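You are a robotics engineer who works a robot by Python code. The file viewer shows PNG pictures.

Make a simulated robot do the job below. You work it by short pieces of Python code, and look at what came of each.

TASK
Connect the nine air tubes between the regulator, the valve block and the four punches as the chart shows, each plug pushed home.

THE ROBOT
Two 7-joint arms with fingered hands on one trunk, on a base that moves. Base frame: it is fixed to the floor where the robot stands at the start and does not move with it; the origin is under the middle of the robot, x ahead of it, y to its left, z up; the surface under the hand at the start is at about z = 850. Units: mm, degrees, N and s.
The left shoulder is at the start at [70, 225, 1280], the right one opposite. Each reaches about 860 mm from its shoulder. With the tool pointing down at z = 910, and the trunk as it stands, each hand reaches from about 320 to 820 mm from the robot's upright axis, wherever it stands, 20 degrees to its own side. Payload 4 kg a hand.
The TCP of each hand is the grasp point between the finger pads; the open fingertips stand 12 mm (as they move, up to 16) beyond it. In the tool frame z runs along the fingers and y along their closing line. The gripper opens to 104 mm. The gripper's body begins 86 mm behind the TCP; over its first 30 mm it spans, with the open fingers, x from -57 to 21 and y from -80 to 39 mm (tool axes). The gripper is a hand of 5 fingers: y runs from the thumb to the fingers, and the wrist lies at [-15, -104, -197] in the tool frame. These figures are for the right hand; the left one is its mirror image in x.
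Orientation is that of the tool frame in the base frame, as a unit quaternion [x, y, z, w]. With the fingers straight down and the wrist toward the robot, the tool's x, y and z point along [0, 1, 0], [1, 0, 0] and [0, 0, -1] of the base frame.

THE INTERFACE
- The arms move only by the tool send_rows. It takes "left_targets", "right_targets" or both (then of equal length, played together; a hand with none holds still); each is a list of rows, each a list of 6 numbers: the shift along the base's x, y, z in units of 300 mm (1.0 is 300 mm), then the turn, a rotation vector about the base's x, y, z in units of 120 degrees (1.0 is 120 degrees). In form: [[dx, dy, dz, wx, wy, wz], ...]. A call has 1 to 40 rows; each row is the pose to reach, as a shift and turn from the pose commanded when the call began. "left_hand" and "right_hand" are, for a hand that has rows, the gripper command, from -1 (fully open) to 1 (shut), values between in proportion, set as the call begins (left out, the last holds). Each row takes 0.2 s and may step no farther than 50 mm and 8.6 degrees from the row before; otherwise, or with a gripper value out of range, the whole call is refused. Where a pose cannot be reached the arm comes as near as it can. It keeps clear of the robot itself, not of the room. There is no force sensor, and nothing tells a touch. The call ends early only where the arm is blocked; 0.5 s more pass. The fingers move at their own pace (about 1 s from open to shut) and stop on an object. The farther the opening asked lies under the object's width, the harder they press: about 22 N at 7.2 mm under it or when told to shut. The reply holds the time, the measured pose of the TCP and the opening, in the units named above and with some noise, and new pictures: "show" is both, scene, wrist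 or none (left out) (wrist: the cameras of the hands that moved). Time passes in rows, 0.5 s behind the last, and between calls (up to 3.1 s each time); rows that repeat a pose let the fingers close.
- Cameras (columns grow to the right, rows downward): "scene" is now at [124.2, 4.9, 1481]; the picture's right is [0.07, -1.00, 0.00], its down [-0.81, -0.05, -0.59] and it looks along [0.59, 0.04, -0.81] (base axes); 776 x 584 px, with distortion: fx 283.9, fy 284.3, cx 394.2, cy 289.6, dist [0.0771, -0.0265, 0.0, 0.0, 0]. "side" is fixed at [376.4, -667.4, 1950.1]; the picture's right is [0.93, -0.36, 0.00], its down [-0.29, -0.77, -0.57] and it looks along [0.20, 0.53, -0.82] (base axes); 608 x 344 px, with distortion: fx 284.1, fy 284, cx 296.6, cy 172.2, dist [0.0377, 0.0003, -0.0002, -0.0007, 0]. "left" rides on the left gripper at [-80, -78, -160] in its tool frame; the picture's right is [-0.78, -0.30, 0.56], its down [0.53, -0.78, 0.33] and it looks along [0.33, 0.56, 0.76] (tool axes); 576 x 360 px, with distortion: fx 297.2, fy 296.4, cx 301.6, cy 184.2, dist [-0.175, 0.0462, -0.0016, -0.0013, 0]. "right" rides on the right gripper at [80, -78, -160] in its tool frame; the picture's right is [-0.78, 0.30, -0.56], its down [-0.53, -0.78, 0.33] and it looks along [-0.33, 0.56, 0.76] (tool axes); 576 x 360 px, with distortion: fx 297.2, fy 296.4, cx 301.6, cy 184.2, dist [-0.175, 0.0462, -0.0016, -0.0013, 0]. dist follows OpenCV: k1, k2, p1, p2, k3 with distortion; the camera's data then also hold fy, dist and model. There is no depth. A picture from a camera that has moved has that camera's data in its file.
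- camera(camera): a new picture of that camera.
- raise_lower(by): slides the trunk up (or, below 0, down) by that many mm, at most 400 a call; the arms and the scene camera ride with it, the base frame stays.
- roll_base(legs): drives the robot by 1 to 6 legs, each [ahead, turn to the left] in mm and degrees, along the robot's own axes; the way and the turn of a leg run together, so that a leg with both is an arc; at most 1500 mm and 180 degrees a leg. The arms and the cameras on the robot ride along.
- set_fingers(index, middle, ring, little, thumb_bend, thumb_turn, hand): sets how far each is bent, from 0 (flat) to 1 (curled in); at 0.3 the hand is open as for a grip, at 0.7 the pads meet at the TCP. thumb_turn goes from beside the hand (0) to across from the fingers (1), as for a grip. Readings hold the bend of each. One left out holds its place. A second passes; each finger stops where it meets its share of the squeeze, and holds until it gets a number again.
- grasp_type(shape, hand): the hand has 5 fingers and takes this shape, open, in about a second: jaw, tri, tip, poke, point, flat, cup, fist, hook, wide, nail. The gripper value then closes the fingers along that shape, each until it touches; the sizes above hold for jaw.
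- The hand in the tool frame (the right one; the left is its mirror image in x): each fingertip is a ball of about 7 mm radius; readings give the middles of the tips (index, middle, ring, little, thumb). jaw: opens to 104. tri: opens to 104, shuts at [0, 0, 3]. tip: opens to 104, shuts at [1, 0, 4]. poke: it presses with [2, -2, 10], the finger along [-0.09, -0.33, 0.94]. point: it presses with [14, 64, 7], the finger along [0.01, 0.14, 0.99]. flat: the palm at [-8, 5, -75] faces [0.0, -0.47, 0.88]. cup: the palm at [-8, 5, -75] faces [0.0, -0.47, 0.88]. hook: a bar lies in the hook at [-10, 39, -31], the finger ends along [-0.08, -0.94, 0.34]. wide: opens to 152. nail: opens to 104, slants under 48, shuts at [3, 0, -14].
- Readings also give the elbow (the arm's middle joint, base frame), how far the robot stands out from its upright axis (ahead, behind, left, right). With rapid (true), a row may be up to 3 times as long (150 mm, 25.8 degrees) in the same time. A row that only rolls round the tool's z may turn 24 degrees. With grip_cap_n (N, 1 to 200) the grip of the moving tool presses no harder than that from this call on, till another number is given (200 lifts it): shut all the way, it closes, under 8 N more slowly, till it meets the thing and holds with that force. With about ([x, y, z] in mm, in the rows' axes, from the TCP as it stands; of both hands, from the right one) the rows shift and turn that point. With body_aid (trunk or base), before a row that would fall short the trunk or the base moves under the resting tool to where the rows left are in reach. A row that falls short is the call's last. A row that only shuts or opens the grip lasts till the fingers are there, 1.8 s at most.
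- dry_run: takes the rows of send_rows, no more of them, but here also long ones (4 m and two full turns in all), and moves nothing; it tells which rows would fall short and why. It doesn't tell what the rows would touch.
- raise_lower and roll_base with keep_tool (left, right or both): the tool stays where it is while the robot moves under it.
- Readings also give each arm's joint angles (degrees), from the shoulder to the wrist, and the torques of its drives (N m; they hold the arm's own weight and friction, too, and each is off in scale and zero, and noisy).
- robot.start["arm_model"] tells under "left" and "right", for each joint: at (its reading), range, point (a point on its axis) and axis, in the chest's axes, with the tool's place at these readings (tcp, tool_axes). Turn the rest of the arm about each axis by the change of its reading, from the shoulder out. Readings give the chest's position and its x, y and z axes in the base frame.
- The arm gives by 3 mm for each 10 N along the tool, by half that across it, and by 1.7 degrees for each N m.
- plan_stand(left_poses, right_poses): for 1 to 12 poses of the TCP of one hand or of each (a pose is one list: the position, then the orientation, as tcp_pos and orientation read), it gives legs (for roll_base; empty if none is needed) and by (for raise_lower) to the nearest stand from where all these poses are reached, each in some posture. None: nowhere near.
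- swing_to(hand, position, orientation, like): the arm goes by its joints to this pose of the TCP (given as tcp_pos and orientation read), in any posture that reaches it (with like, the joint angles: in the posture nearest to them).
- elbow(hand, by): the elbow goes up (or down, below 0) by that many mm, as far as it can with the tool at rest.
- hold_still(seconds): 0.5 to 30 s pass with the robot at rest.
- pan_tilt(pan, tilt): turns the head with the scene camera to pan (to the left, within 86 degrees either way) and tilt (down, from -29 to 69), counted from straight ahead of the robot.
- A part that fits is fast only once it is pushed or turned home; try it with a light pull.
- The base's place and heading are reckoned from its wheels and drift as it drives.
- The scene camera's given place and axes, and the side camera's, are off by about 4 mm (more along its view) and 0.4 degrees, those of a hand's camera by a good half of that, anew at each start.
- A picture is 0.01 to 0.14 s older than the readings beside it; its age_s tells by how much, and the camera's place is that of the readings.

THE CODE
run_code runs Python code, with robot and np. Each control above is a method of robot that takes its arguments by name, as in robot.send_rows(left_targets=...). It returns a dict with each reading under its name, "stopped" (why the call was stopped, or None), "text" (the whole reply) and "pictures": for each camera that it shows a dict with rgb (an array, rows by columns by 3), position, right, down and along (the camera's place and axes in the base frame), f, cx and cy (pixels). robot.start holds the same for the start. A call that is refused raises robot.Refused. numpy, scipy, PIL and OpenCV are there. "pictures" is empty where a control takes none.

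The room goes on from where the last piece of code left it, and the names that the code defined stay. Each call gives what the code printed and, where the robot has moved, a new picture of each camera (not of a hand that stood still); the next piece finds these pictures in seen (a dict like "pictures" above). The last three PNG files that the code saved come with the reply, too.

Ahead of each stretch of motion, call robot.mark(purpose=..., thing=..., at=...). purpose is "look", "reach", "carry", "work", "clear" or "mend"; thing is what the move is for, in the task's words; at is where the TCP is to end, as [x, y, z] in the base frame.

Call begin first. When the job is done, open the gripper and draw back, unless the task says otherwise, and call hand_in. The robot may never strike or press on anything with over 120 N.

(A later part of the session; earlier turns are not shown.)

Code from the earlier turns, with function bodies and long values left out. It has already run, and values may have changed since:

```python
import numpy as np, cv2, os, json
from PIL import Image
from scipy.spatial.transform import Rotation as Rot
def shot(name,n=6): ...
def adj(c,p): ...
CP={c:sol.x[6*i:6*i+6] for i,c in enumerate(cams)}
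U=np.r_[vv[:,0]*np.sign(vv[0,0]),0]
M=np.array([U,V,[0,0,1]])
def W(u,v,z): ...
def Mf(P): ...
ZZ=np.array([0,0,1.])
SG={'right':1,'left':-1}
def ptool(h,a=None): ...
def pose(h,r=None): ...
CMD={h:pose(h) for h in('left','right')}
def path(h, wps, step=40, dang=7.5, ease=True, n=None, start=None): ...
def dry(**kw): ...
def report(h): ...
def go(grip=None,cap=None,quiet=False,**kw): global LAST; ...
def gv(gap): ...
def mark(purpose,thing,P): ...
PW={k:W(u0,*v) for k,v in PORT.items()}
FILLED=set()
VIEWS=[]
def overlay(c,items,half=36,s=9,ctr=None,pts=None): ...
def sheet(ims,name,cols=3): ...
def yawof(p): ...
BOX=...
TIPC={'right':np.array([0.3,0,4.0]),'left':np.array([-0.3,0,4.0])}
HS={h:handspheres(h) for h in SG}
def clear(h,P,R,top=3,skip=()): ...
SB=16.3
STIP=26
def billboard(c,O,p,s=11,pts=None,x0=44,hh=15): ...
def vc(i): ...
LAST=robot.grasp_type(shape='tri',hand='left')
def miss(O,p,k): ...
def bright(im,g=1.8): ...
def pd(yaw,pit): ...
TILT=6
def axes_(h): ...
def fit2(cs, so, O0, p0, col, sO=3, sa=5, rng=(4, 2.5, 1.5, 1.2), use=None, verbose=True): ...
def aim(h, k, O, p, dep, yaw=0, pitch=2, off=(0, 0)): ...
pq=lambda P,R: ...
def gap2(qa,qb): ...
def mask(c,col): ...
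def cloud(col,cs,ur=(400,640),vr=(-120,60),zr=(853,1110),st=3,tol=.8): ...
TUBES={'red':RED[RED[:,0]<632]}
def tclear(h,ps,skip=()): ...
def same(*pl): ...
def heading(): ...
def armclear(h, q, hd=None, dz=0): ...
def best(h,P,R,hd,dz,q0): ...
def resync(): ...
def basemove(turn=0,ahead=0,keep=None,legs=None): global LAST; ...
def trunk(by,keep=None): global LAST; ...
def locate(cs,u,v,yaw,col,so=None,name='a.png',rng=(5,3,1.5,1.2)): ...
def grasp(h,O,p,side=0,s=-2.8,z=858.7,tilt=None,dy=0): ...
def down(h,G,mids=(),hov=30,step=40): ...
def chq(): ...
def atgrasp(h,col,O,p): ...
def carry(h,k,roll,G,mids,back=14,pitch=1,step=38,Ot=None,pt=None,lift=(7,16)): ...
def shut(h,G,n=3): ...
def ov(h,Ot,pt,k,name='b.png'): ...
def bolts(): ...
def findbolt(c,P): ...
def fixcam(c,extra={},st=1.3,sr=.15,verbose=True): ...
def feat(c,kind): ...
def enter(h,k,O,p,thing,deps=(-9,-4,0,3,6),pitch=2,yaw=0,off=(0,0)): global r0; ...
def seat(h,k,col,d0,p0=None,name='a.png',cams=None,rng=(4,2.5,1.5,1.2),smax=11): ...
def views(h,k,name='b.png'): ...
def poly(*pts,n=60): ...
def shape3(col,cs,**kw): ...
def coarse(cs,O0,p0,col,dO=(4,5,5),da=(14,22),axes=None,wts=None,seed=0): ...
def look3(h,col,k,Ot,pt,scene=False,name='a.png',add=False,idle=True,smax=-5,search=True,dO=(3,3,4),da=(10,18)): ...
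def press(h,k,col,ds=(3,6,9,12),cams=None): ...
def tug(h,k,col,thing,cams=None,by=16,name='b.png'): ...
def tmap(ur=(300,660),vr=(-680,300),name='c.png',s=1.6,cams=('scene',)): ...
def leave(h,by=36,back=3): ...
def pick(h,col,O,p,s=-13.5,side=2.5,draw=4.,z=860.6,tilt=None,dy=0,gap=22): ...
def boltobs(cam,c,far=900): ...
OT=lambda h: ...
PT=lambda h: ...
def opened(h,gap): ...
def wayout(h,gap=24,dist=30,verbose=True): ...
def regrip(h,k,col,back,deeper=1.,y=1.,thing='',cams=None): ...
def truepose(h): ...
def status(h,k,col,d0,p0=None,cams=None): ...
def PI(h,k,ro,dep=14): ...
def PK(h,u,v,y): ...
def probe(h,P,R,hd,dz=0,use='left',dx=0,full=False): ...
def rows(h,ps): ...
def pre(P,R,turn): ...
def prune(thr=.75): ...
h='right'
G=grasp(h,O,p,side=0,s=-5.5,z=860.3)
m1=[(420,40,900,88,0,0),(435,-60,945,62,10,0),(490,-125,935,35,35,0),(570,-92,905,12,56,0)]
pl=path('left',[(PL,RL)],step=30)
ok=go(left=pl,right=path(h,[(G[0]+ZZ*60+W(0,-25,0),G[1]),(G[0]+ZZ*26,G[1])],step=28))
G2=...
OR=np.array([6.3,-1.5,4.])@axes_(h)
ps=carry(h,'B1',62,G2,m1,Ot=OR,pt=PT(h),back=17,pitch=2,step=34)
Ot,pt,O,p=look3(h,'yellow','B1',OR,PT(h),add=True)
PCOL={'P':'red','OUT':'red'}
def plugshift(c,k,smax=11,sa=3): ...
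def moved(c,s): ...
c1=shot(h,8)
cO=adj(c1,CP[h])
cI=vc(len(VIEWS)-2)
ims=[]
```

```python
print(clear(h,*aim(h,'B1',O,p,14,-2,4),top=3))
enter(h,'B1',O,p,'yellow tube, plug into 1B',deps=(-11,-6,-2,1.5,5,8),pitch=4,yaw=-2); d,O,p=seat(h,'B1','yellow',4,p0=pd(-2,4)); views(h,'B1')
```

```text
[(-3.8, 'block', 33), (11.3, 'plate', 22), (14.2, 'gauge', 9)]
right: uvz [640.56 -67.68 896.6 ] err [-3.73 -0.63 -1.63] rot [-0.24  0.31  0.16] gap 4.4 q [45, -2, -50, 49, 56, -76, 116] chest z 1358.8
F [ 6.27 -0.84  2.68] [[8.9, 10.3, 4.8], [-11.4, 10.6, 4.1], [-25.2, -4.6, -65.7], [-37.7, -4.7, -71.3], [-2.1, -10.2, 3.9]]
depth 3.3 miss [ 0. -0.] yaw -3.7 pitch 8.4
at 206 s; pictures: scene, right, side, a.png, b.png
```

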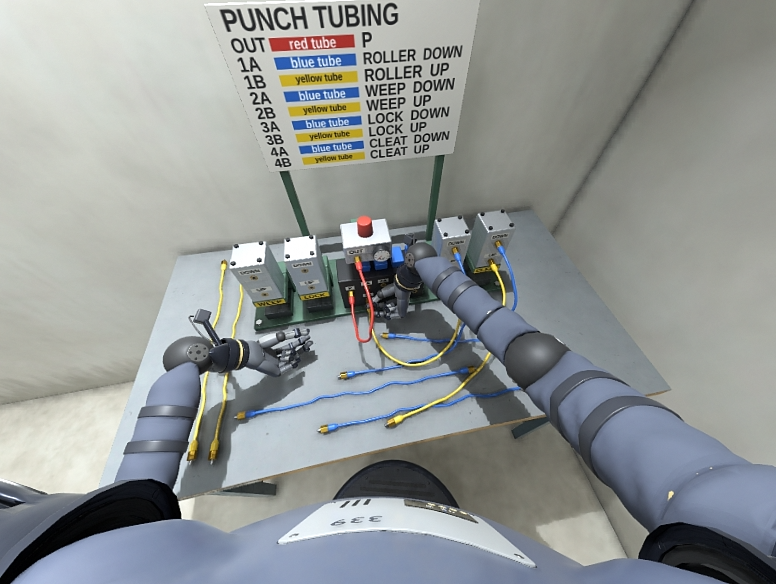

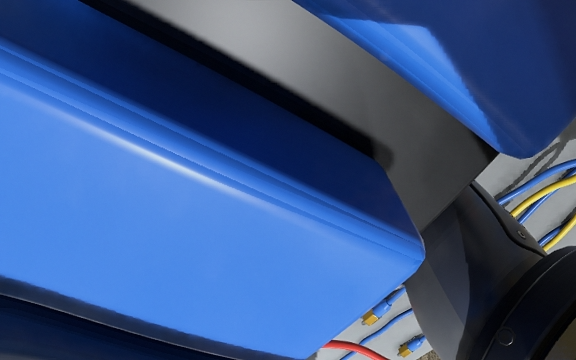

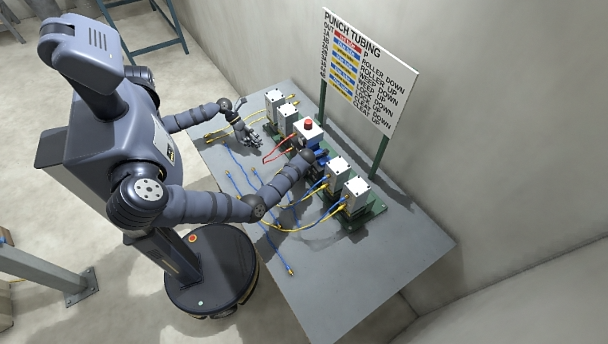

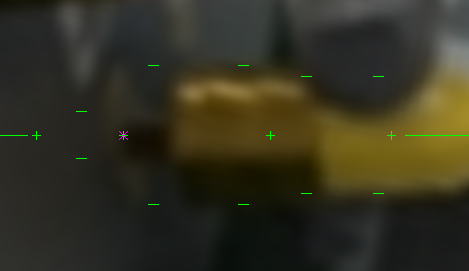

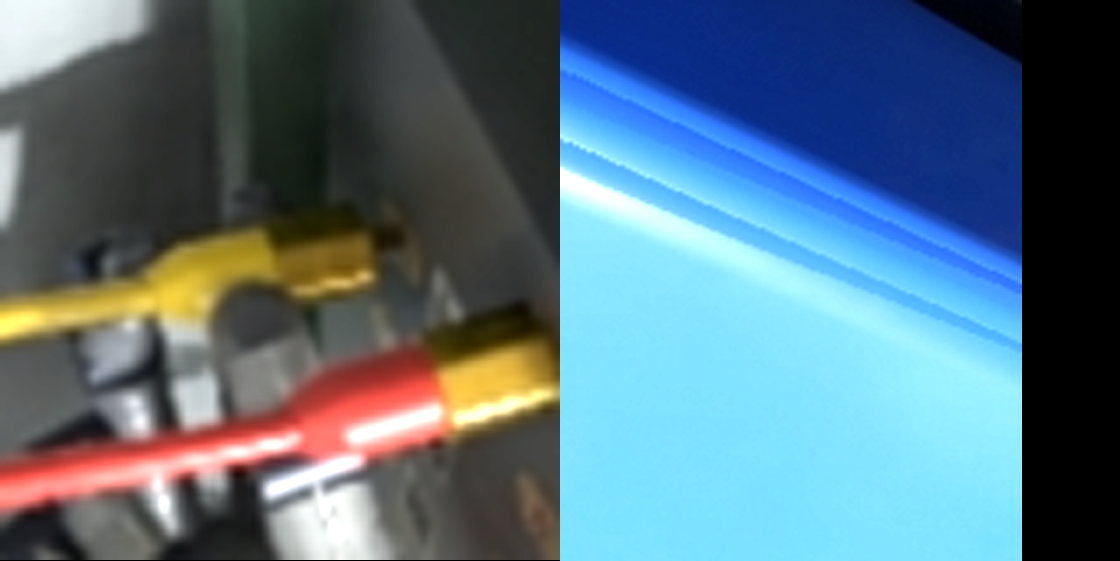

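```python
import inspect,time
print({k:Mf(v).round(1).tolist() for k,v in PW.items()})
print(BOX); print(FILLED, {k:len(v) for k,v in TUBES.items()}); print(M, OR, SG)
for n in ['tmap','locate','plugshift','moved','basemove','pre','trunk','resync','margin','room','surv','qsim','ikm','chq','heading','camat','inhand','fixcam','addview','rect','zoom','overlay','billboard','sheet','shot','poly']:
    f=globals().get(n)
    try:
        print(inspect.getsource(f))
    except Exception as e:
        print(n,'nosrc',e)
```

```text
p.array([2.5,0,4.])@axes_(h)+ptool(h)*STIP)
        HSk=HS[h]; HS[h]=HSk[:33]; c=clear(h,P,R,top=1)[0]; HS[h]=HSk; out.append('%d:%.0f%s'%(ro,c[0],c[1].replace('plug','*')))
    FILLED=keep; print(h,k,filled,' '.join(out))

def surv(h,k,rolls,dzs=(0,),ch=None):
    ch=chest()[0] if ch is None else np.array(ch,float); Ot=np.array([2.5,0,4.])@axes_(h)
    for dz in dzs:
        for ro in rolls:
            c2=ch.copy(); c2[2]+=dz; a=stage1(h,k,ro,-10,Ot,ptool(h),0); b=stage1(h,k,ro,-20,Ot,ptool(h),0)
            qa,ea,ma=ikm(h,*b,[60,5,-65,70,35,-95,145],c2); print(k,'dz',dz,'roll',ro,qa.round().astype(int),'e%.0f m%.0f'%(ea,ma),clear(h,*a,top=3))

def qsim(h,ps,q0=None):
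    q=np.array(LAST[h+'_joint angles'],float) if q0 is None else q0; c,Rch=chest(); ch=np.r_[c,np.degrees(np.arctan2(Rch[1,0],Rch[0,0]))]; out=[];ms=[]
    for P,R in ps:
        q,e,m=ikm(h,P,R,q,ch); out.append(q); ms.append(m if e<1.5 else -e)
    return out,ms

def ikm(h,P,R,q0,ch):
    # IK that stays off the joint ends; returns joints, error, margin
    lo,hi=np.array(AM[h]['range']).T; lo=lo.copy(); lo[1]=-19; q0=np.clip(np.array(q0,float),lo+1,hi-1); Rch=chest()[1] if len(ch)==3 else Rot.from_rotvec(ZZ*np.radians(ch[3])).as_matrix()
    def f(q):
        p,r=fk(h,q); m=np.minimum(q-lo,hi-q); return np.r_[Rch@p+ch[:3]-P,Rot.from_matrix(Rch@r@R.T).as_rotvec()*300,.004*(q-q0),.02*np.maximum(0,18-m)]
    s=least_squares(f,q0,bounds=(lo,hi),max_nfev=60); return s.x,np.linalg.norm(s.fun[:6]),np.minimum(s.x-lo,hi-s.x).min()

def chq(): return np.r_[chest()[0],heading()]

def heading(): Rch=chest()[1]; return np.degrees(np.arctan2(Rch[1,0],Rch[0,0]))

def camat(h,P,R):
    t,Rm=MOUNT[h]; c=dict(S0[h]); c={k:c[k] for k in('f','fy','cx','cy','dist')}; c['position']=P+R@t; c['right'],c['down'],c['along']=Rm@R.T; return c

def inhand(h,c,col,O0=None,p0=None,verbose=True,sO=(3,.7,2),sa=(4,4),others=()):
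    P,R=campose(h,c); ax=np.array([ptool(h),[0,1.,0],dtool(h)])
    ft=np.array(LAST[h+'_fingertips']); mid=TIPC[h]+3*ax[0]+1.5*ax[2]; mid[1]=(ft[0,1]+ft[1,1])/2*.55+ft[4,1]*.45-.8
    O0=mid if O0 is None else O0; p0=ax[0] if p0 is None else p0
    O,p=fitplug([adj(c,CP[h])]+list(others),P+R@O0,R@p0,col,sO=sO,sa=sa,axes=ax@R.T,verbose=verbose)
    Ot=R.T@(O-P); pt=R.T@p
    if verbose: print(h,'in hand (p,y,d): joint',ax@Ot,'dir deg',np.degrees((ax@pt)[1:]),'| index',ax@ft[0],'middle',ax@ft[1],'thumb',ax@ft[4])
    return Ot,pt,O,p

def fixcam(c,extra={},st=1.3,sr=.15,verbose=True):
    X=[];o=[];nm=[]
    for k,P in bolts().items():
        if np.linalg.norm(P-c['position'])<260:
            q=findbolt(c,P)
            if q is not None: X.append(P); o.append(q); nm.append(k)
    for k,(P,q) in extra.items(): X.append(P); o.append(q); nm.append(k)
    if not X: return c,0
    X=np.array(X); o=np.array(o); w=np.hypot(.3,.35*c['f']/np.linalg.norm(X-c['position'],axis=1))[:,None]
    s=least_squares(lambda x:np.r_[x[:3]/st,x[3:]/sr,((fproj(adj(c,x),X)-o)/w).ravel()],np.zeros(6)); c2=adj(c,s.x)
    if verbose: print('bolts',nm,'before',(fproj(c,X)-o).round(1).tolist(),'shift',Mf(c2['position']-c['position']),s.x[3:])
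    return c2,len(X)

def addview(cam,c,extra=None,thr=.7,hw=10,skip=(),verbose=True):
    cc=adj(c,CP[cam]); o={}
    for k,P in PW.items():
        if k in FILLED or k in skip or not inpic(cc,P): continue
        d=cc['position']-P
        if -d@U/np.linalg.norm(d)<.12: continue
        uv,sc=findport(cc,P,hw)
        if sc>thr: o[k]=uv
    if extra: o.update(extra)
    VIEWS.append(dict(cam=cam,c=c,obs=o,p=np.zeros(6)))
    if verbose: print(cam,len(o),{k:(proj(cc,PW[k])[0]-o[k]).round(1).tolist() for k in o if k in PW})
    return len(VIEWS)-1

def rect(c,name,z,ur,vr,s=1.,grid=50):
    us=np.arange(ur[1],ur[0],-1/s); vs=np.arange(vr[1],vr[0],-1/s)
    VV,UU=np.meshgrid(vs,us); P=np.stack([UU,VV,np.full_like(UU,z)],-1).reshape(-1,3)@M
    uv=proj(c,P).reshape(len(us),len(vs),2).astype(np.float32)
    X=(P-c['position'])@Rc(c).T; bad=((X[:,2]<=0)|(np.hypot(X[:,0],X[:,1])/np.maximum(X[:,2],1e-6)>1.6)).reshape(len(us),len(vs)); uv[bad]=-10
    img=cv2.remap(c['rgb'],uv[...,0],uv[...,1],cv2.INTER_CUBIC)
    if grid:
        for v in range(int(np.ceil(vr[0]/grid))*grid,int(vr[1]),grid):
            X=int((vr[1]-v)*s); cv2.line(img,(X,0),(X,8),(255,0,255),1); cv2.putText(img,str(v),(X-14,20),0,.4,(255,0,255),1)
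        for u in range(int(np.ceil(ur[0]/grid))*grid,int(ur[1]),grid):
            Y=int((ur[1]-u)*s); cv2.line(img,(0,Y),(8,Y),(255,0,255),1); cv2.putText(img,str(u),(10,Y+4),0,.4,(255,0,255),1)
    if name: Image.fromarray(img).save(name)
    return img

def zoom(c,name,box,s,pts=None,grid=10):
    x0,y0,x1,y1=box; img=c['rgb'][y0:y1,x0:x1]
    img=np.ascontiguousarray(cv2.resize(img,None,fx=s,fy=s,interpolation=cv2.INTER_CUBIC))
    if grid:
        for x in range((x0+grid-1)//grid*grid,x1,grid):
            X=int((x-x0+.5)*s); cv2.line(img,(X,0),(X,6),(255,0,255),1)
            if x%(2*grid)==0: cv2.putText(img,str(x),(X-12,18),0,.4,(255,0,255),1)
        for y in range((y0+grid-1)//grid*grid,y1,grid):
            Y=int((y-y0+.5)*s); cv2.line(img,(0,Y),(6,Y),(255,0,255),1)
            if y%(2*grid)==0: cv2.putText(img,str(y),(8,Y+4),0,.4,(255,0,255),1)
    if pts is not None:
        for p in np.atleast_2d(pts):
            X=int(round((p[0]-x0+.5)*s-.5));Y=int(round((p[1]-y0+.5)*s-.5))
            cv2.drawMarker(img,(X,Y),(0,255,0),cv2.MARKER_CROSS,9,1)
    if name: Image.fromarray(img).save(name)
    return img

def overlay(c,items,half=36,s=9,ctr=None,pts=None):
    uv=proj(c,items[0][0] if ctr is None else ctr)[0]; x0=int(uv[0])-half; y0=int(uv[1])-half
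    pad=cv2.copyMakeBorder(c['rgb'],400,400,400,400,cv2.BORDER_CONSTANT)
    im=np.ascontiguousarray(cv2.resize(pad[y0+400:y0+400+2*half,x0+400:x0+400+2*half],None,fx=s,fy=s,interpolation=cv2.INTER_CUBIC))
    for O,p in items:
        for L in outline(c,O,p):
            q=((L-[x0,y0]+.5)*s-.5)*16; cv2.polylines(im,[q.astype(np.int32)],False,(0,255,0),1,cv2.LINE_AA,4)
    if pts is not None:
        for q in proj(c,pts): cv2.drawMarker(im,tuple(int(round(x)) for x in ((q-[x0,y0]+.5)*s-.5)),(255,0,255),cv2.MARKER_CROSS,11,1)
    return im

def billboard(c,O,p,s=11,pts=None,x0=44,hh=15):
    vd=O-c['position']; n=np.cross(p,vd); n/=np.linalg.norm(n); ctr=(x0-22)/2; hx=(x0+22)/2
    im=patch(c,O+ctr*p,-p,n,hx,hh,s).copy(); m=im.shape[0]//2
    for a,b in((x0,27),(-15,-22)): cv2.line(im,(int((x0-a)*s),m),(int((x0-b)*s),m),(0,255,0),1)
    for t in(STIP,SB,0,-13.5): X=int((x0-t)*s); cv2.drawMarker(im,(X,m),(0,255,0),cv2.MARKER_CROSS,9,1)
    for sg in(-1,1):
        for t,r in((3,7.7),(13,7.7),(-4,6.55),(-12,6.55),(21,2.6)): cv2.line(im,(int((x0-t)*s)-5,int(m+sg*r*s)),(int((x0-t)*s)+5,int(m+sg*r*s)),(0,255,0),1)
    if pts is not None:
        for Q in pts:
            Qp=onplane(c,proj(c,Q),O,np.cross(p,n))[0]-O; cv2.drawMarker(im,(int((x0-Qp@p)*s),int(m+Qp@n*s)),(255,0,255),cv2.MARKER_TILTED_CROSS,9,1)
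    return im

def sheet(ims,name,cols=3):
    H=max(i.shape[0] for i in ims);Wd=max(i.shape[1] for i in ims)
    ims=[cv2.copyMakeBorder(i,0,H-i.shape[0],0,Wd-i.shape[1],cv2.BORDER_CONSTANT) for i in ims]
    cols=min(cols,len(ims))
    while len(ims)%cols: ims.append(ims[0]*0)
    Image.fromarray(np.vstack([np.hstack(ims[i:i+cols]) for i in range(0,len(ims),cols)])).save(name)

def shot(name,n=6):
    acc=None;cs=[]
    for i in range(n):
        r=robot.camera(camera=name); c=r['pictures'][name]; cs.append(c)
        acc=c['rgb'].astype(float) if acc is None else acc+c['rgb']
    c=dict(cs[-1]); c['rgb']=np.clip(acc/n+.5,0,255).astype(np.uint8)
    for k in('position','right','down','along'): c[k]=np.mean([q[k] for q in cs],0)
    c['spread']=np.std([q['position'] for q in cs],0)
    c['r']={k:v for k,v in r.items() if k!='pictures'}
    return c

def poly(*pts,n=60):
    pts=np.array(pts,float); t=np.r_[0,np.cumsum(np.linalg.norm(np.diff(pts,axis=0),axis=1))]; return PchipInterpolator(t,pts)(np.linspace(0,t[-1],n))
at 206 s; pictures: none, as the robot has not moved
```

```python
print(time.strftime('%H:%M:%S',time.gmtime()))
print({k:Mf(v).round(1).tolist() for k,v in PW.items()})
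print(BOX); print(FILLED, {k:len(v) for k,v in TUBES.items()}); print(M, OR, SG, TILT, TIPC)
print(HS['right'].round(0))
h='right'; print(report('right')); print(report('left'))
d,O,p=status(h,'B1','yellow' if 'yellow' in PCOL else list(PCOL)[0],3.3); print(PCOL)
views(h,'B1')
Image.fromarray(shot('scene',4)['rgb']).resize((1552,1168),Image.BICUBIC).save('c.png')
```

```text
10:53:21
{'A1': [668.9, -62.5, 950.7], 'B1': [668.9, -62.5, 898.7], 'A2': [668.9, -106.5, 950.7], 'B2': [668.9, -106.5, 898.7], 'A3': [668.9, -150.5, 950.7], 'B3': [668.9, -150.5, 898.7], 'A4': [668.9, -194.4, 950.7], 'B4': [668.9, -194.4, 898.7], 'P': [668.9, -18.5, 940.6], 'OUT': [668.7, -48.5, 1067.3], 'WD': [668.8, 183.5, 1050.3], 'WU': [668.8, 183.5, 985.4], 'LD': [668.8, 73.6, 1050.3], 'LU': [668.8, 73.6, 985.4], 'RD': [668.8, -286.4, 1050.3], 'RU': [668.8, -286.4, 985.4], 'CD': [668.8, -396.6, 1050.3], 'CU': [668.8, -396.6, 985.4]}
{'block': (np.float64(668.8832212907912), 770, np.float64(-222.46700609309494), np.float64(4.532993906905062), 863, 989), 'reg': (np.float64(668.8832212907912), 750, np.float64(-130.46700609309494), np.float64(-24.467006093094938), 1052, 1103), 'gauge': (np.float64(648.8832212907912), np.float64(668.8832212907912), np.float64(-124.46700609309494), np.float64(-88.46700609309494), 1057, 1094), 'knob': (np.float64(693.4832212907912), np.float64(723.4832212907912), np.float64(-91.46700609309494), np.float64(-61.46700609309494), 1103, 1141), 'sol': (np.float64(685.4832212907912), 760, np.float64(-209.46700609309494), np.float64(-47.46700609309494), 989, 1010), 'plate': (np.float64(651.4832212907912), 860, np.float64(-467.46700609309494), np.float64(254.53299390690506), 850, 863), 'W': (np.float64(668.8832212907912), np.float64(740.4832212907912), np.float64(148.54555399334254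), np.float64(218.54555399334254), 945, 1096), 'Wdie': (np.float64(679.4832212907912), 760, np.float64(150.54555399334254), np.float64(216.54555399334254), 863, 945), 'L': (np.float64(668.8832212907912), np.float64(740.4832212907912), np.float64(38.5695173141318), np.float64(108.5695173141318), 945, 1096), 'Ldie': (np.float64(679.4832212907912), 760, np.float64(40.5695173141318), np.float64(106.5695173141318), 863, 945), 'R': (np.float64(668.8832212907912), np.float64(740.4832212907912), np.float64(-321.42059247826), np.float64(-251.42059247826), 945, 1096), 'Rdie': (np.float64(679.4832212907912), 760, np.float64(-319.42059247826), np.float64(-253.42059247826), 863, 945), 'C': (np.float64(668.8832212907912), np.float64(740.4832212907912), np.float64(-431.579070752636), np.float64(-361.579070752636), 945, 1096), 'Cdie': (np.float64(679.4832212907912), 760, np.float64(-429.579070752636), np.float64(-363.579070752636), 863, 945)}
{'RD', 'RU', 'CD', 'CU', 'OUT', 'P'} {'red': 1033, 'y3': 60, 'bb': 60, 'y4': 60, 'ba': 60}
[[ 0.98  0.22  0.  ]
 [-0.22  0.98  0.  ]
 [ 0.    0.    1.  ]] [ 5.85 -1.5   4.64] {'right': 1, 'left': -1} 6 {'right': array([0.3, 0. , 4. ]), 'left': array([-0.3,  0. ,  4. ])}
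[[  89.  -83. -163.   16.]
 [  86.  -88. -161.   16.]
 [  78.  -79. -170.   16.]
 [  75.  -84. -168.   16.]
 [  65.  -84. -167.    9.]
 [  52.  -84. -168.    9.]
 [  38.  -85. -170.    9.]
 [  25.  -85. -171.    9.]
 [ -15. -104. -197.   37.]
 [ -15.  -80. -165.   37.]
 [ -15.  -62. -141.   36.]
 [  -5.  -35. -118.   26.]
 [ -30.  -35. -118.   26.]
 [   0.   -5.  -98.   21.]
 [ -36.   -5.  -98.   21.]
 [ -18.   -5.  -98.   21.]
 [  11.   25.  -78.   11.]
 [  -9.   28.  -78.   11.]
 [ -28.   25.  -80.   11.]
 [ -46.   18.  -86.   11.]
 [   9.   33.  -35.    9.]
 [ -10.   35.  -35.    9.]
 [   8.   24.  -12.    8.]
 [ -10.   25.  -12.    8.]
 [   7.   13.    4.    7.]
 [ -10.   13.    4.    7.]
 [ -27.   27.  -35.    9.]
 [ -26.   -2.  -38.    8.]
 [ -42.   18.  -48.    8.]
 [ -38.   -4.  -48.    8.]
 [   0.  -15.    3.    9.]
 [   2.  -28.  -17.   10.]
 [   6.  -38.  -52.   13.]
 [   8.  -30.  -78.   17.]]
right: uvz [640.59 -67.42 896.6 ] err [-3.73 -0.63 -1.63] rot [-0.24  0.31  0.16] gap 4.4 q [45, -2, -50, 49, 56, -76, 116] chest z 1358.8
left: uvz [562.5  100.62 935.2 ] err [-1.14 -1.17  1.79] rot [ 0.18 -0.1  -0.29] gap 22.5 q [-15, 20, 13, 107, 62, -75, 116] chest z 1358.8
true-cmd [-5.1  -0.45 -1.8 ] 0 F [ 6.27 -0.83  2.68] [array([ 9.4, 10.3,  3.8]), array([-10.9,  10.6,   5.3]), array([ -1.7, -10.2,   4.1])]
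Traceback (most recent call last):
  File "code147", line 3, in status
    d,O,p=seat(h,k,col,d0,p0=p0,cams=cams); print('in hand',axes_(h)@Rt.T@(O-Pt),'at -15',axes_(h)@Rt.T@(O-15*p-Pt),'if straight',axes_(h)@Rt.T@(PW[k]+U*(d-STIP)-Pt)); return d,O,p
          ~~~~^^^^^^^^^^^^^^^^^^^^^^^^^^^^
  File "code105", line 9, in seat
    O,p,Os=fit2(cs,so,PW[k]+p0*(d0-STIP),p0,col,4,3,rng,use,verbose=False,pivot=k)
           ~~~~^^^^^^^^^^^^^^^^^^^^^^^^^^^^^^^^^^^^^^^^^^^^^^^^^^^^^^^^^^^^^^^^^^^
  File "code104", line 3, in feat
    if kind not in('brass','yellow'): return _feat0(c,kind)
                                             ~~~~~~^^^^^^^^
  File "code30", line 6, in feat
    f={'brass':lambda:np.clip((Rr*.7+G*.3-B)/S,0,.2),'yellow':lambda:np.clip(((Rr+G)/2-B)/S,0,.22),'red':lambda:np.clip((Rr-(G+B)/2)/S,0,.3),'blue':lambda:np.clip((B-Rr)/S,0,.26),'j_red':lambda:np.clip((G-B)/S,0,.16),'j_blue':lambda:np.clip((Rr-B)/S,-.2,.2),'j_yellow':lambda:(Rr-G)/S*2-S/900}[kind]()
      ~~~~~~~~~~~~~~~~~~~~~~~~~~~~~~~~~~~~~~~~~~~~~~~~~~~~~~~~~~~~~~~~~~~~~~~~~~~~~~~~~~~~~~~~~~~~~~~~~~~~~~~~~~~~~~~~~~~~~~~~~~~~~~~~~~~~~~~~~~~~~~~~~~~~~~~~~~~~~~~~~~~~~~~~~~~~~~~~~~~~~~~~~~~~~~~~~~~~~~~~~~~~~~~~~~~~~~~~~~~~~~~~~~~~~~~~~~~~~~~~~~~~~~~~~~~~~~~~~~~~~~~~~~~~~~~~~~~~~~~~~~~~~~~^^^^^^
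KeyError: 'P'
at 206 s; pictures: none, as the robot has not moved
```

```python
print(PCOL)
d,O,p=status(h,'B1','yellow',3.3)
views(h,'B1')
Image.fromarray(shot('scene',4)['rgb']).resize((1552,1168),Image.BICUBIC).save('c.png')
```

```text
{'P': 'red', 'OUT': 'red', 'A1': 'blue', 'B1': 'yellow', 'A2': 'blue', 'B2': 'yellow', 'A3': 'blue', 'B3': 'yellow', 'A4': 'blue', 'B4': 'yellow', 'WD': 'blue', 'WU': 'yellow', 'LD': 'blue', 'LU': 'yellow', 'RD': 'blue', 'RU': 'yellow', 'CD': 'blue', 'CU': 'yellow'}
true-cmd [-5.1  -0.45 -1.8 ] 0 F [ 6.27 -0.83  2.68] [array([ 9.4, 10.3,  3.8]), array([-10.9,  10.6,   5.3]), array([ -1.7, -10.2,   4.1])]
depth 3.3 miss [ 0.  -0.1] yaw -3.6 pitch 8.1
in hand [ 7.1  -2.98  5.74] at -15 [-7.35  0.29  8.03] if straight [ 6.47 -5.12  2.92]
at 206 s; pictures: a.png, b.png, c.png
```

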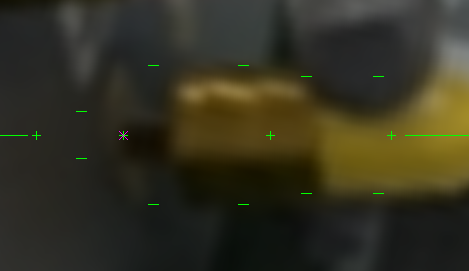

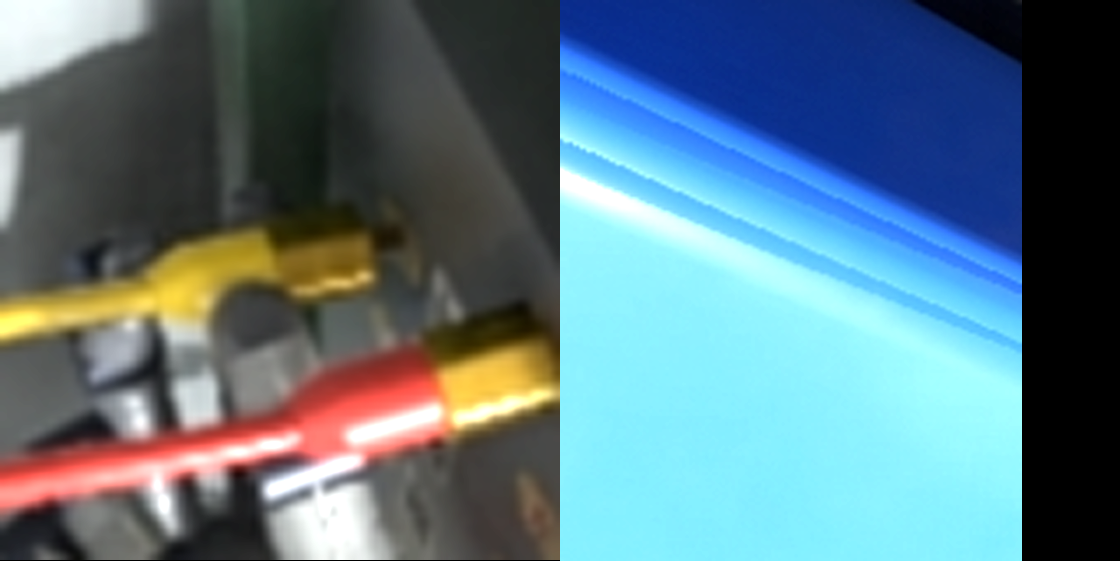

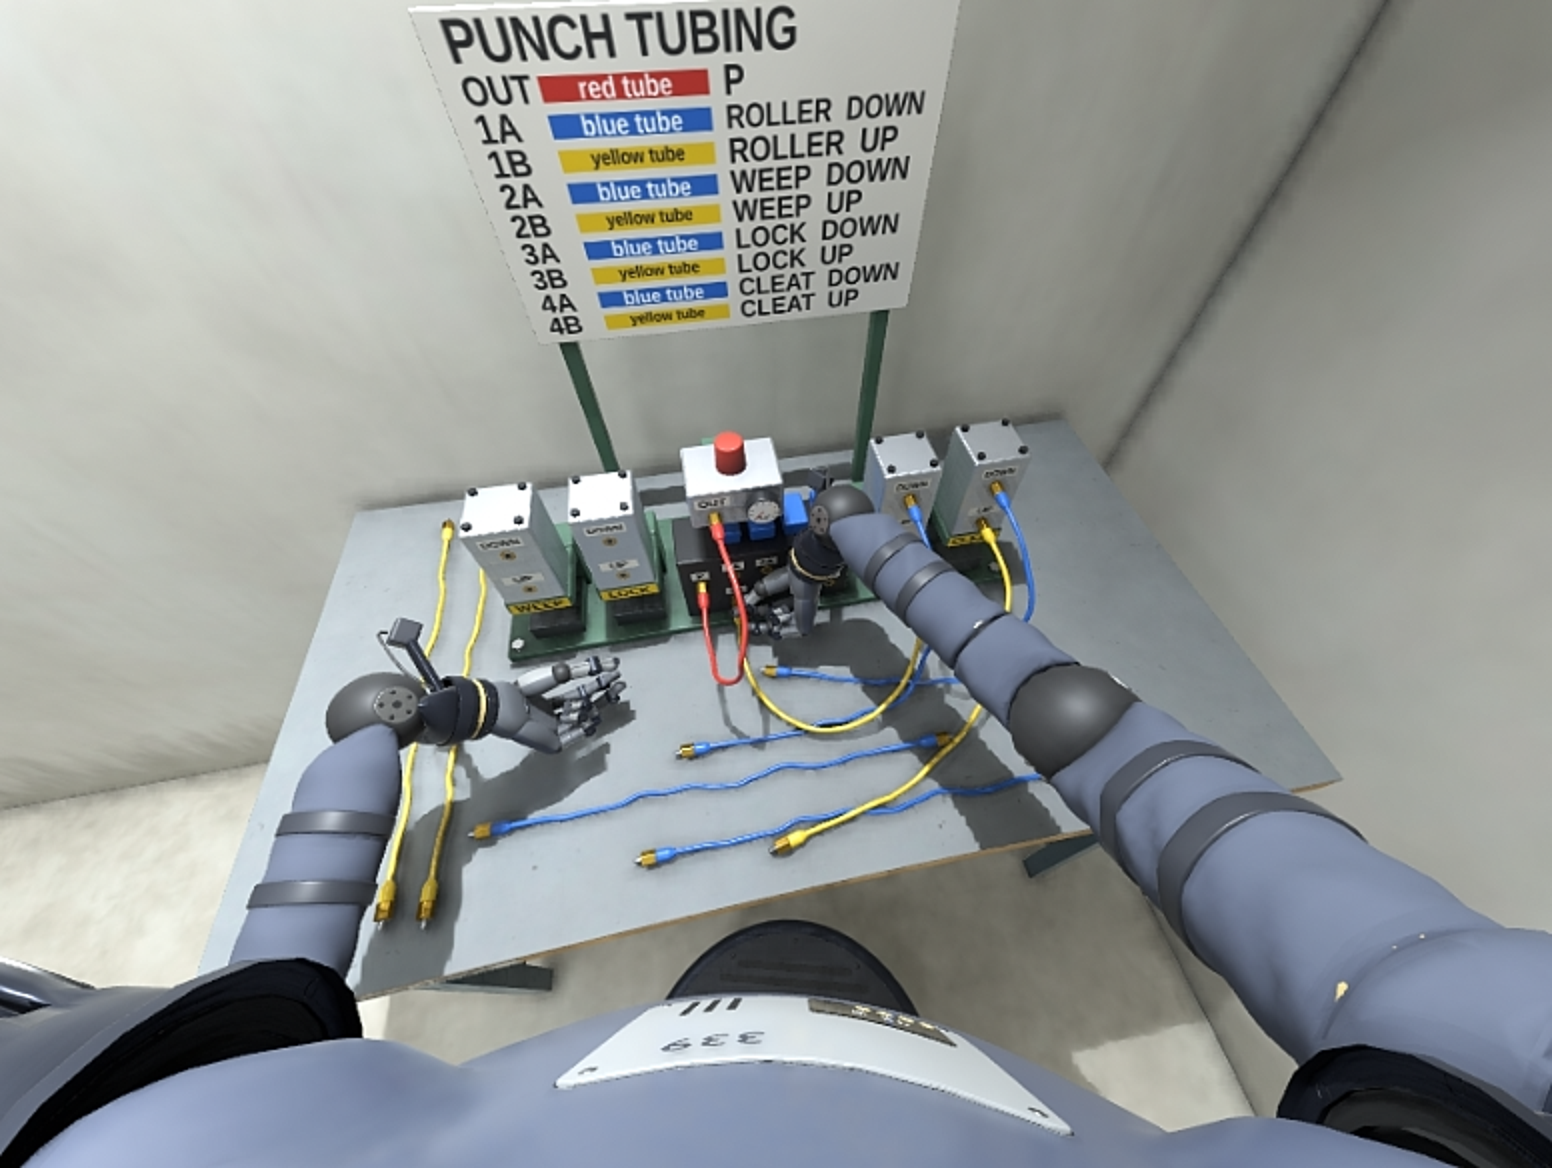

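```python
P,R=pose(h); print('axes p,y,d in machine',(axes_(h)@R.T@M.T).round(2))
for x in(0,6.4,9):
    print(x,clear(h,P+x*U,R,top=4))
T=PW['B1']
for a in(3,5,8):
    # lean hand back about the plug grip point (rotation about tool y)
    for sg in(1,-1):
        Q=Rot.from_rotvec(R[:,1]*np.radians(a*sg)).as_matrix(); print(a*sg,clear(h,P+7.5*U,Q@R,top=3),'ptool ->',Mf(Q@R@ptool(h)).round(2))
print(Mf(P+R@HS[h][33,:3]),Mf(P+R@HS[h][0,:3]),Mf(P+R@HS[h][32,:3]))
Image.fromarray(bright(shot('left',4)['rgb'],1.4)).resize((1728,1080),Image.BICUBIC).save('a.png')
Image.fromarray(bright(shot('right',4)['rgb'],1.0)).resize((1152,720),Image.BICUBIC).save('b.png')
```

```text
axes p,y,d in machine [[ 0.99 -0.03 -0.12]
 [-0.12 -0.47 -0.87]
 [-0.03  0.88 -0.47]]
0 [(5.5, 'block', 33), (11.1, 'plate', 22), (15.6, 'sol', 0), (18.2, 'gauge', 9)]
6.4 [(-0.9, 'block', 33), (9.8, 'plate', 22), (15.5, 'gauge', 9), (15.6, 'sol', 0)]
9 [(-3.5, 'block', 33), (9.8, 'plate', 22), (14.6, 'gauge', 9), (15.6, 'sol', 0)]
3 [(2.1, 'block', 33), (10.0, 'plate', 22), (16.9, 'gauge', 9)] ptool -> [ 0.99 -0.08 -0.1 ]
-3 [(-6.1, 'block', 33), (9.5, 'plate', 22), (12.6, 'sol', 0)] ptool -> [ 0.99  0.01 -0.15]
5 [(4.8, 'block', 33), (10.2, 'plate', 22), (18.6, 'gauge', 9)] ptool -> [ 0.99 -0.11 -0.08]
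-5 [(-8.8, 'block', 33), (7.9, 'sol', 10), (9.4, 'plate', 22)] ptool -> [ 0.99  0.04 -0.16]
8 [(7.8, 'block', 24), (10.4, 'plate', 22), (22.0, 'gauge', 9)] ptool -> [ 0.99 -0.16 -0.06]
-8 [(-12.8, 'block', 33), (0.6, 'sol', 10), (9.1, 'plate', 22)] ptool -> [ 0.98  0.09 -0.19]
[ 646.37 -122.55  959.67] [ 726.82 -181.6  1041.08] [647.33 -95.82 954.34]
at 206 s; pictures: a.png, b.png
```

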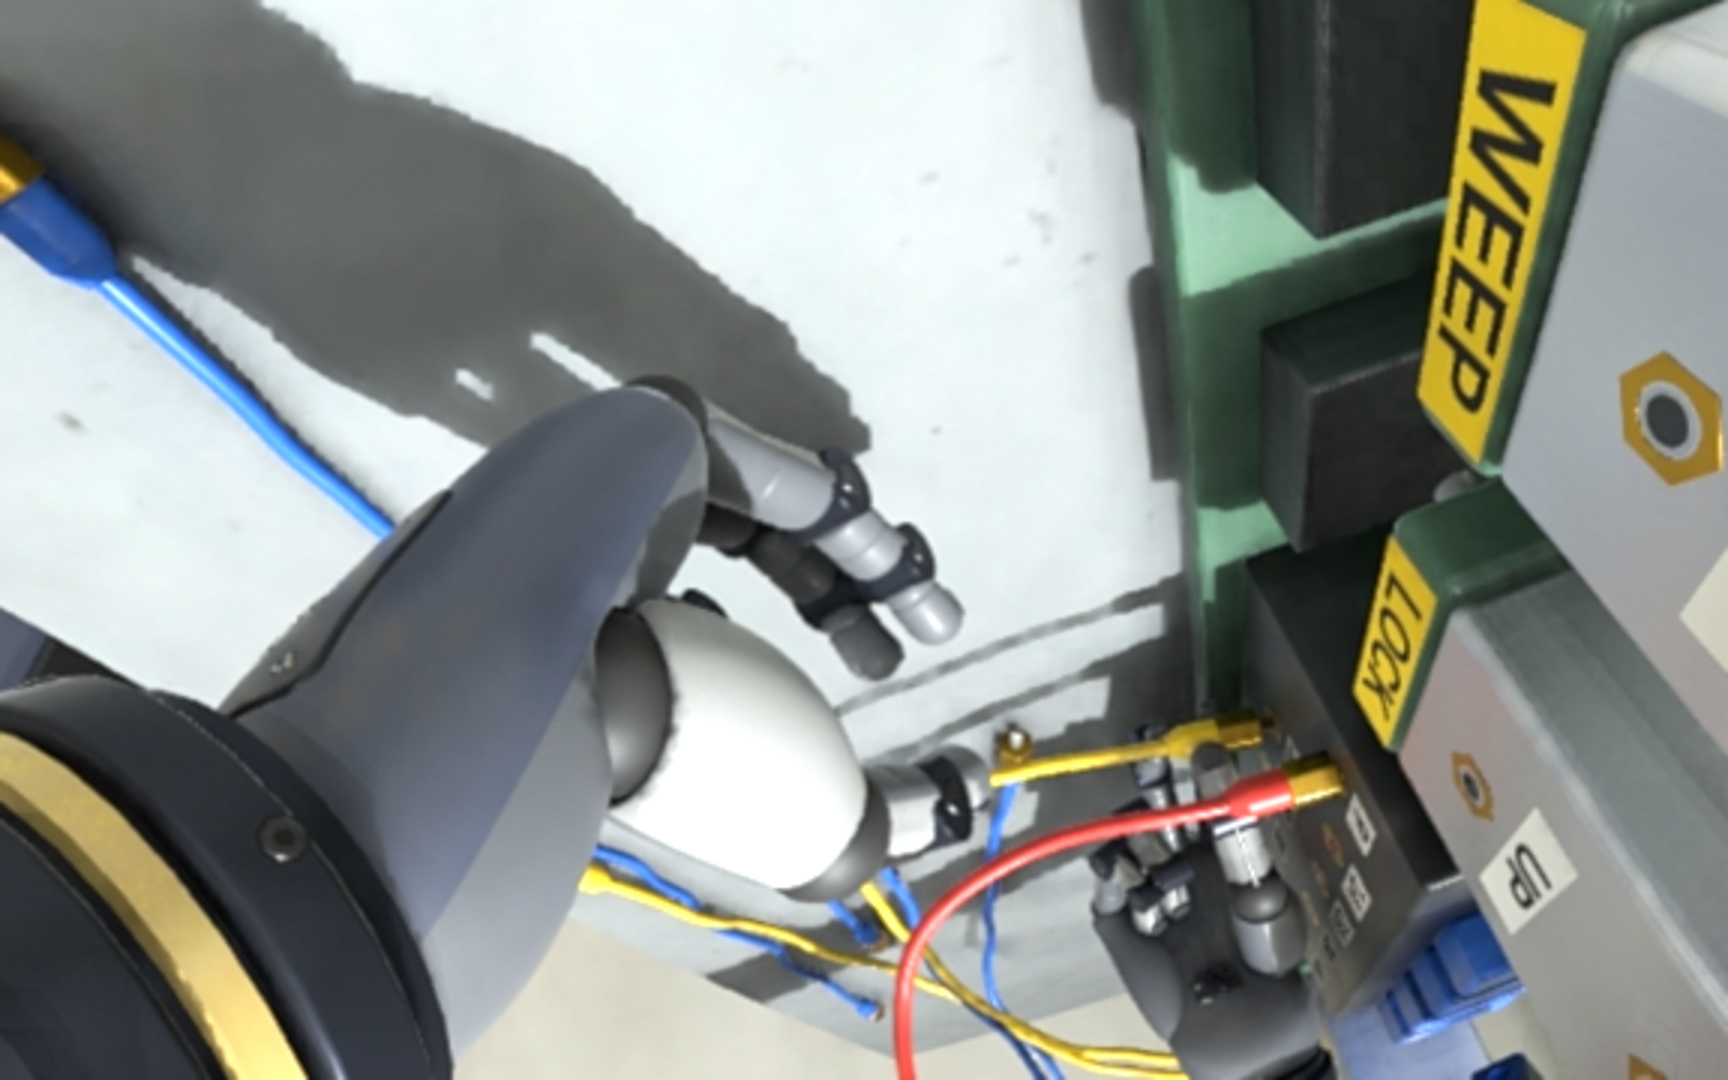

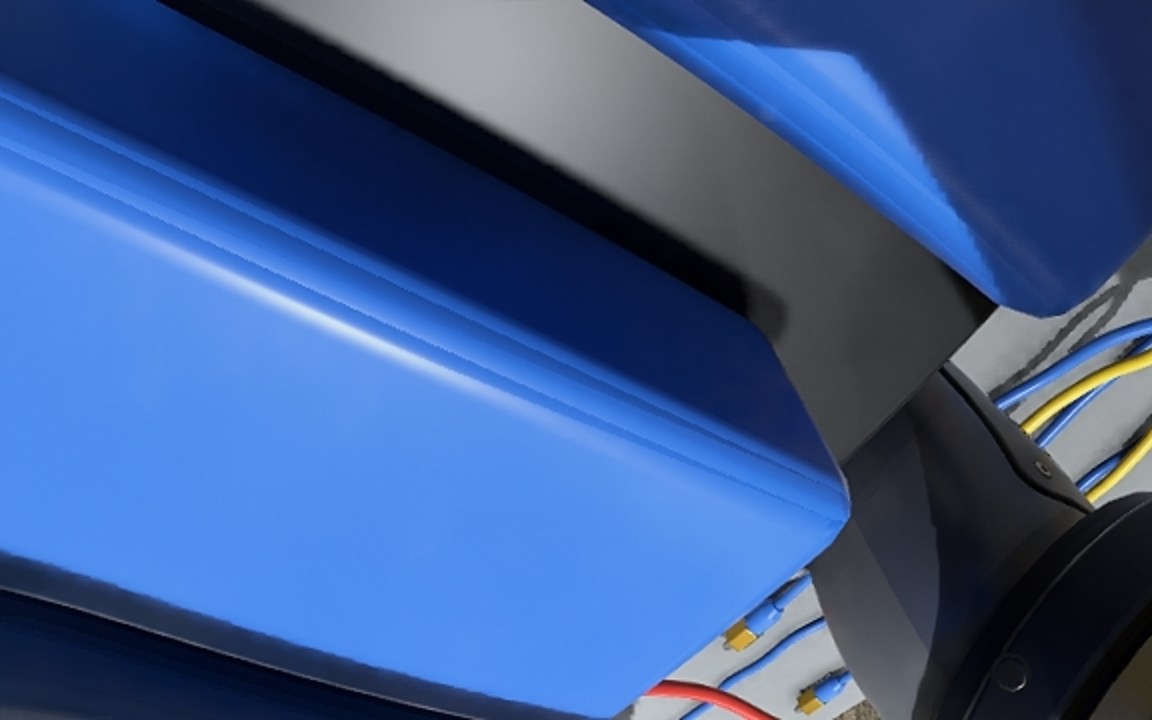

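```python
Pc,Rc0=CMD[h]; X=Pc+Rc0@(np.array([9,0,4.])@axes_(h)); ps=[]
for f,x in((.5,1),(1,3),(1,6.5),(1,10),(1,13)):
    Q=Rot.from_rotvec(Rc0[:,1]*np.radians(5.5*f)).as_matrix(); ps.append((X+Q@(Pc-X)+x*U-1.8*f*Rc0[:,1],Q@Rc0))
print(clear(h,ps[-1][0]-9*U,ps[-1][1],top=4)); print(dry(right=ps)[:200])
mark('work','yellow tube: 1B',ps[-1][0]); go(right=ps); d,O,p=status(h,'B1','yellow',8); views(h,'B1')
```

```text
[(5.9, 'block', 33), (13.0, 'plate', 22), (18.1, 'gauge', 9), (23.2, 'sol', 0)]
every row is in reach
right fingertips at the last pose, as now bent (base frame): [[663.0, 82.0, 888.0], [643.0, 80.0, 888.0], [631.0, 27.0, 935.0], [619.0, 22.0, 939.0], [653.0, 90.0, 908.0]]
right: uvz [649.39 -69.33 896.9 ] err [-7.79 -4.15 -2.54] rot [0.02 0.62 0.29] gap 1.8 q [44, -1, -50, 52, 53, -73, 121] chest z 1359.0
true-cmd [-7.64 -5.35 -2.76] 0 F [15.71  9.58 -2.36] [array([8.6, 6.1, 2.4]), array([-9.1,  7.6,  3.6]), array([-8.6, -2.2,  0.5])]
depth 5.7 miss [ 0.3 -0.5] yaw -6.2 pitch 13.4
in hand [-1.24 -1.86 10.27] at -15 [-15.48   2.33  12.41] if straight [-2.07 -5.25  5.63]
at 207 s; pictures: scene, right, side, a.png, b.png
```

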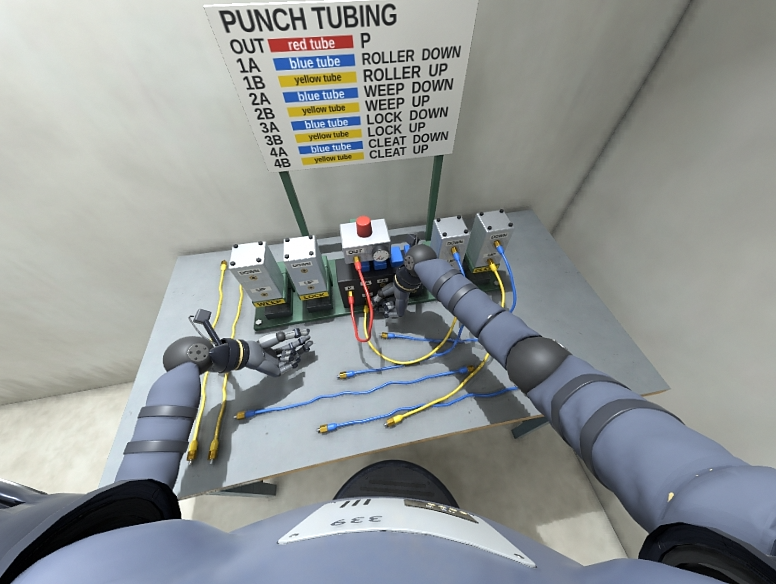

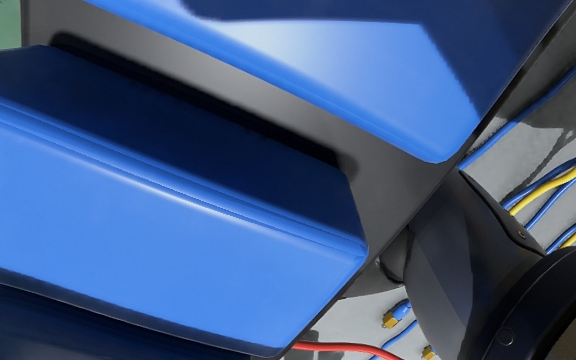

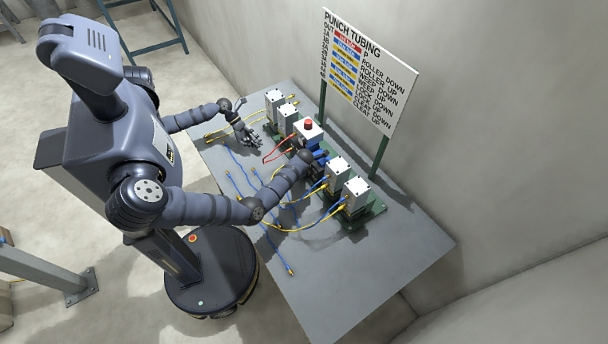

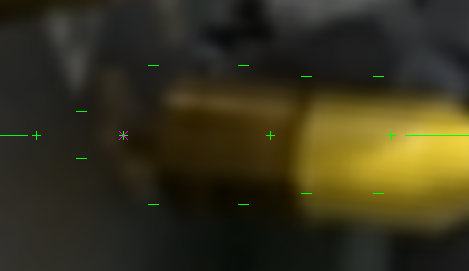

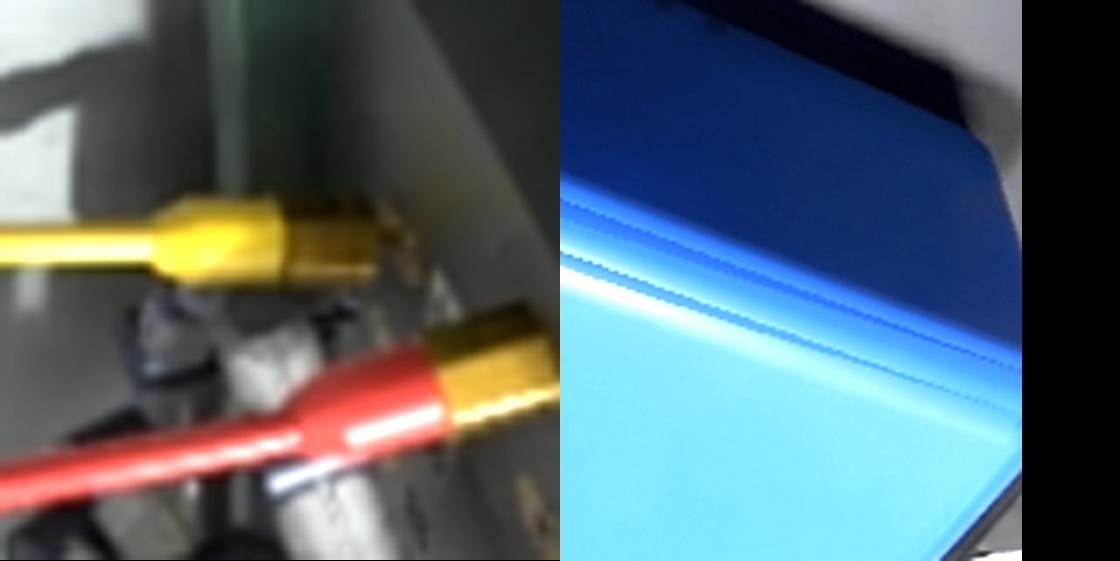

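```python
def f3pose(h,O,p,R,s=-13.,dd=3.,y=0.):
    # TCP pose that has the plug's point s between the tips
    return O+s*p-R@(np.array([0.5,y,dd])@axes_(h)),R
Pm,Rm_=pose(h); R=CMD[h][1]
p1=pd(-4,11); O1=PW['B1']+p1*(5.7-STIP); G=f3pose(h,O1,p1,R,dd=4.5)
print(Mf(Pm),Mf(G[0]),clear(h,*G))
mark('mend','yellow tube: 1B',G[0]); go(right=[(Pm-3*U,R),((Pm-3*U+G[0])/2,R),G],grip=gv(23))
d,O,p=status(h,'B1','yellow',5.5,p0=p1); views(h,'B1')
```

```text
[649.36 -69.64 896.9 ] [635.36 -64.82 894.59] [(12.8, 'plate', 22), (18.3, 'sol', 0), (18.6, 'block', 33)]
right: uvz [633.93 -63.48 895.2 ] err [-1.43  1.34  0.61] rot [0.2  0.02 0.09] gap 22.8 q [40, 1, -50, 59, 52, -74, 124] chest z 1358.7
true-cmd [-2.22 -1.04 -1.06] 0 F [ 1.09 -1.35  0.31] [array([ 9.5, 18.9,  2.8]), array([-8.7, 18.1,  3.4]), array([ -1.7, -17.2,   2.3])]
depth -1.0 miss [-0.   0.1] yaw -12.1 pitch 20.7
in hand [10.13 -1.35  9.87] at -15 [-3.39  3.63 14.04] if straight [ 7.73 -6.95  0.63]
at 209 s; pictures: scene, right, side, a.png, b.png
```

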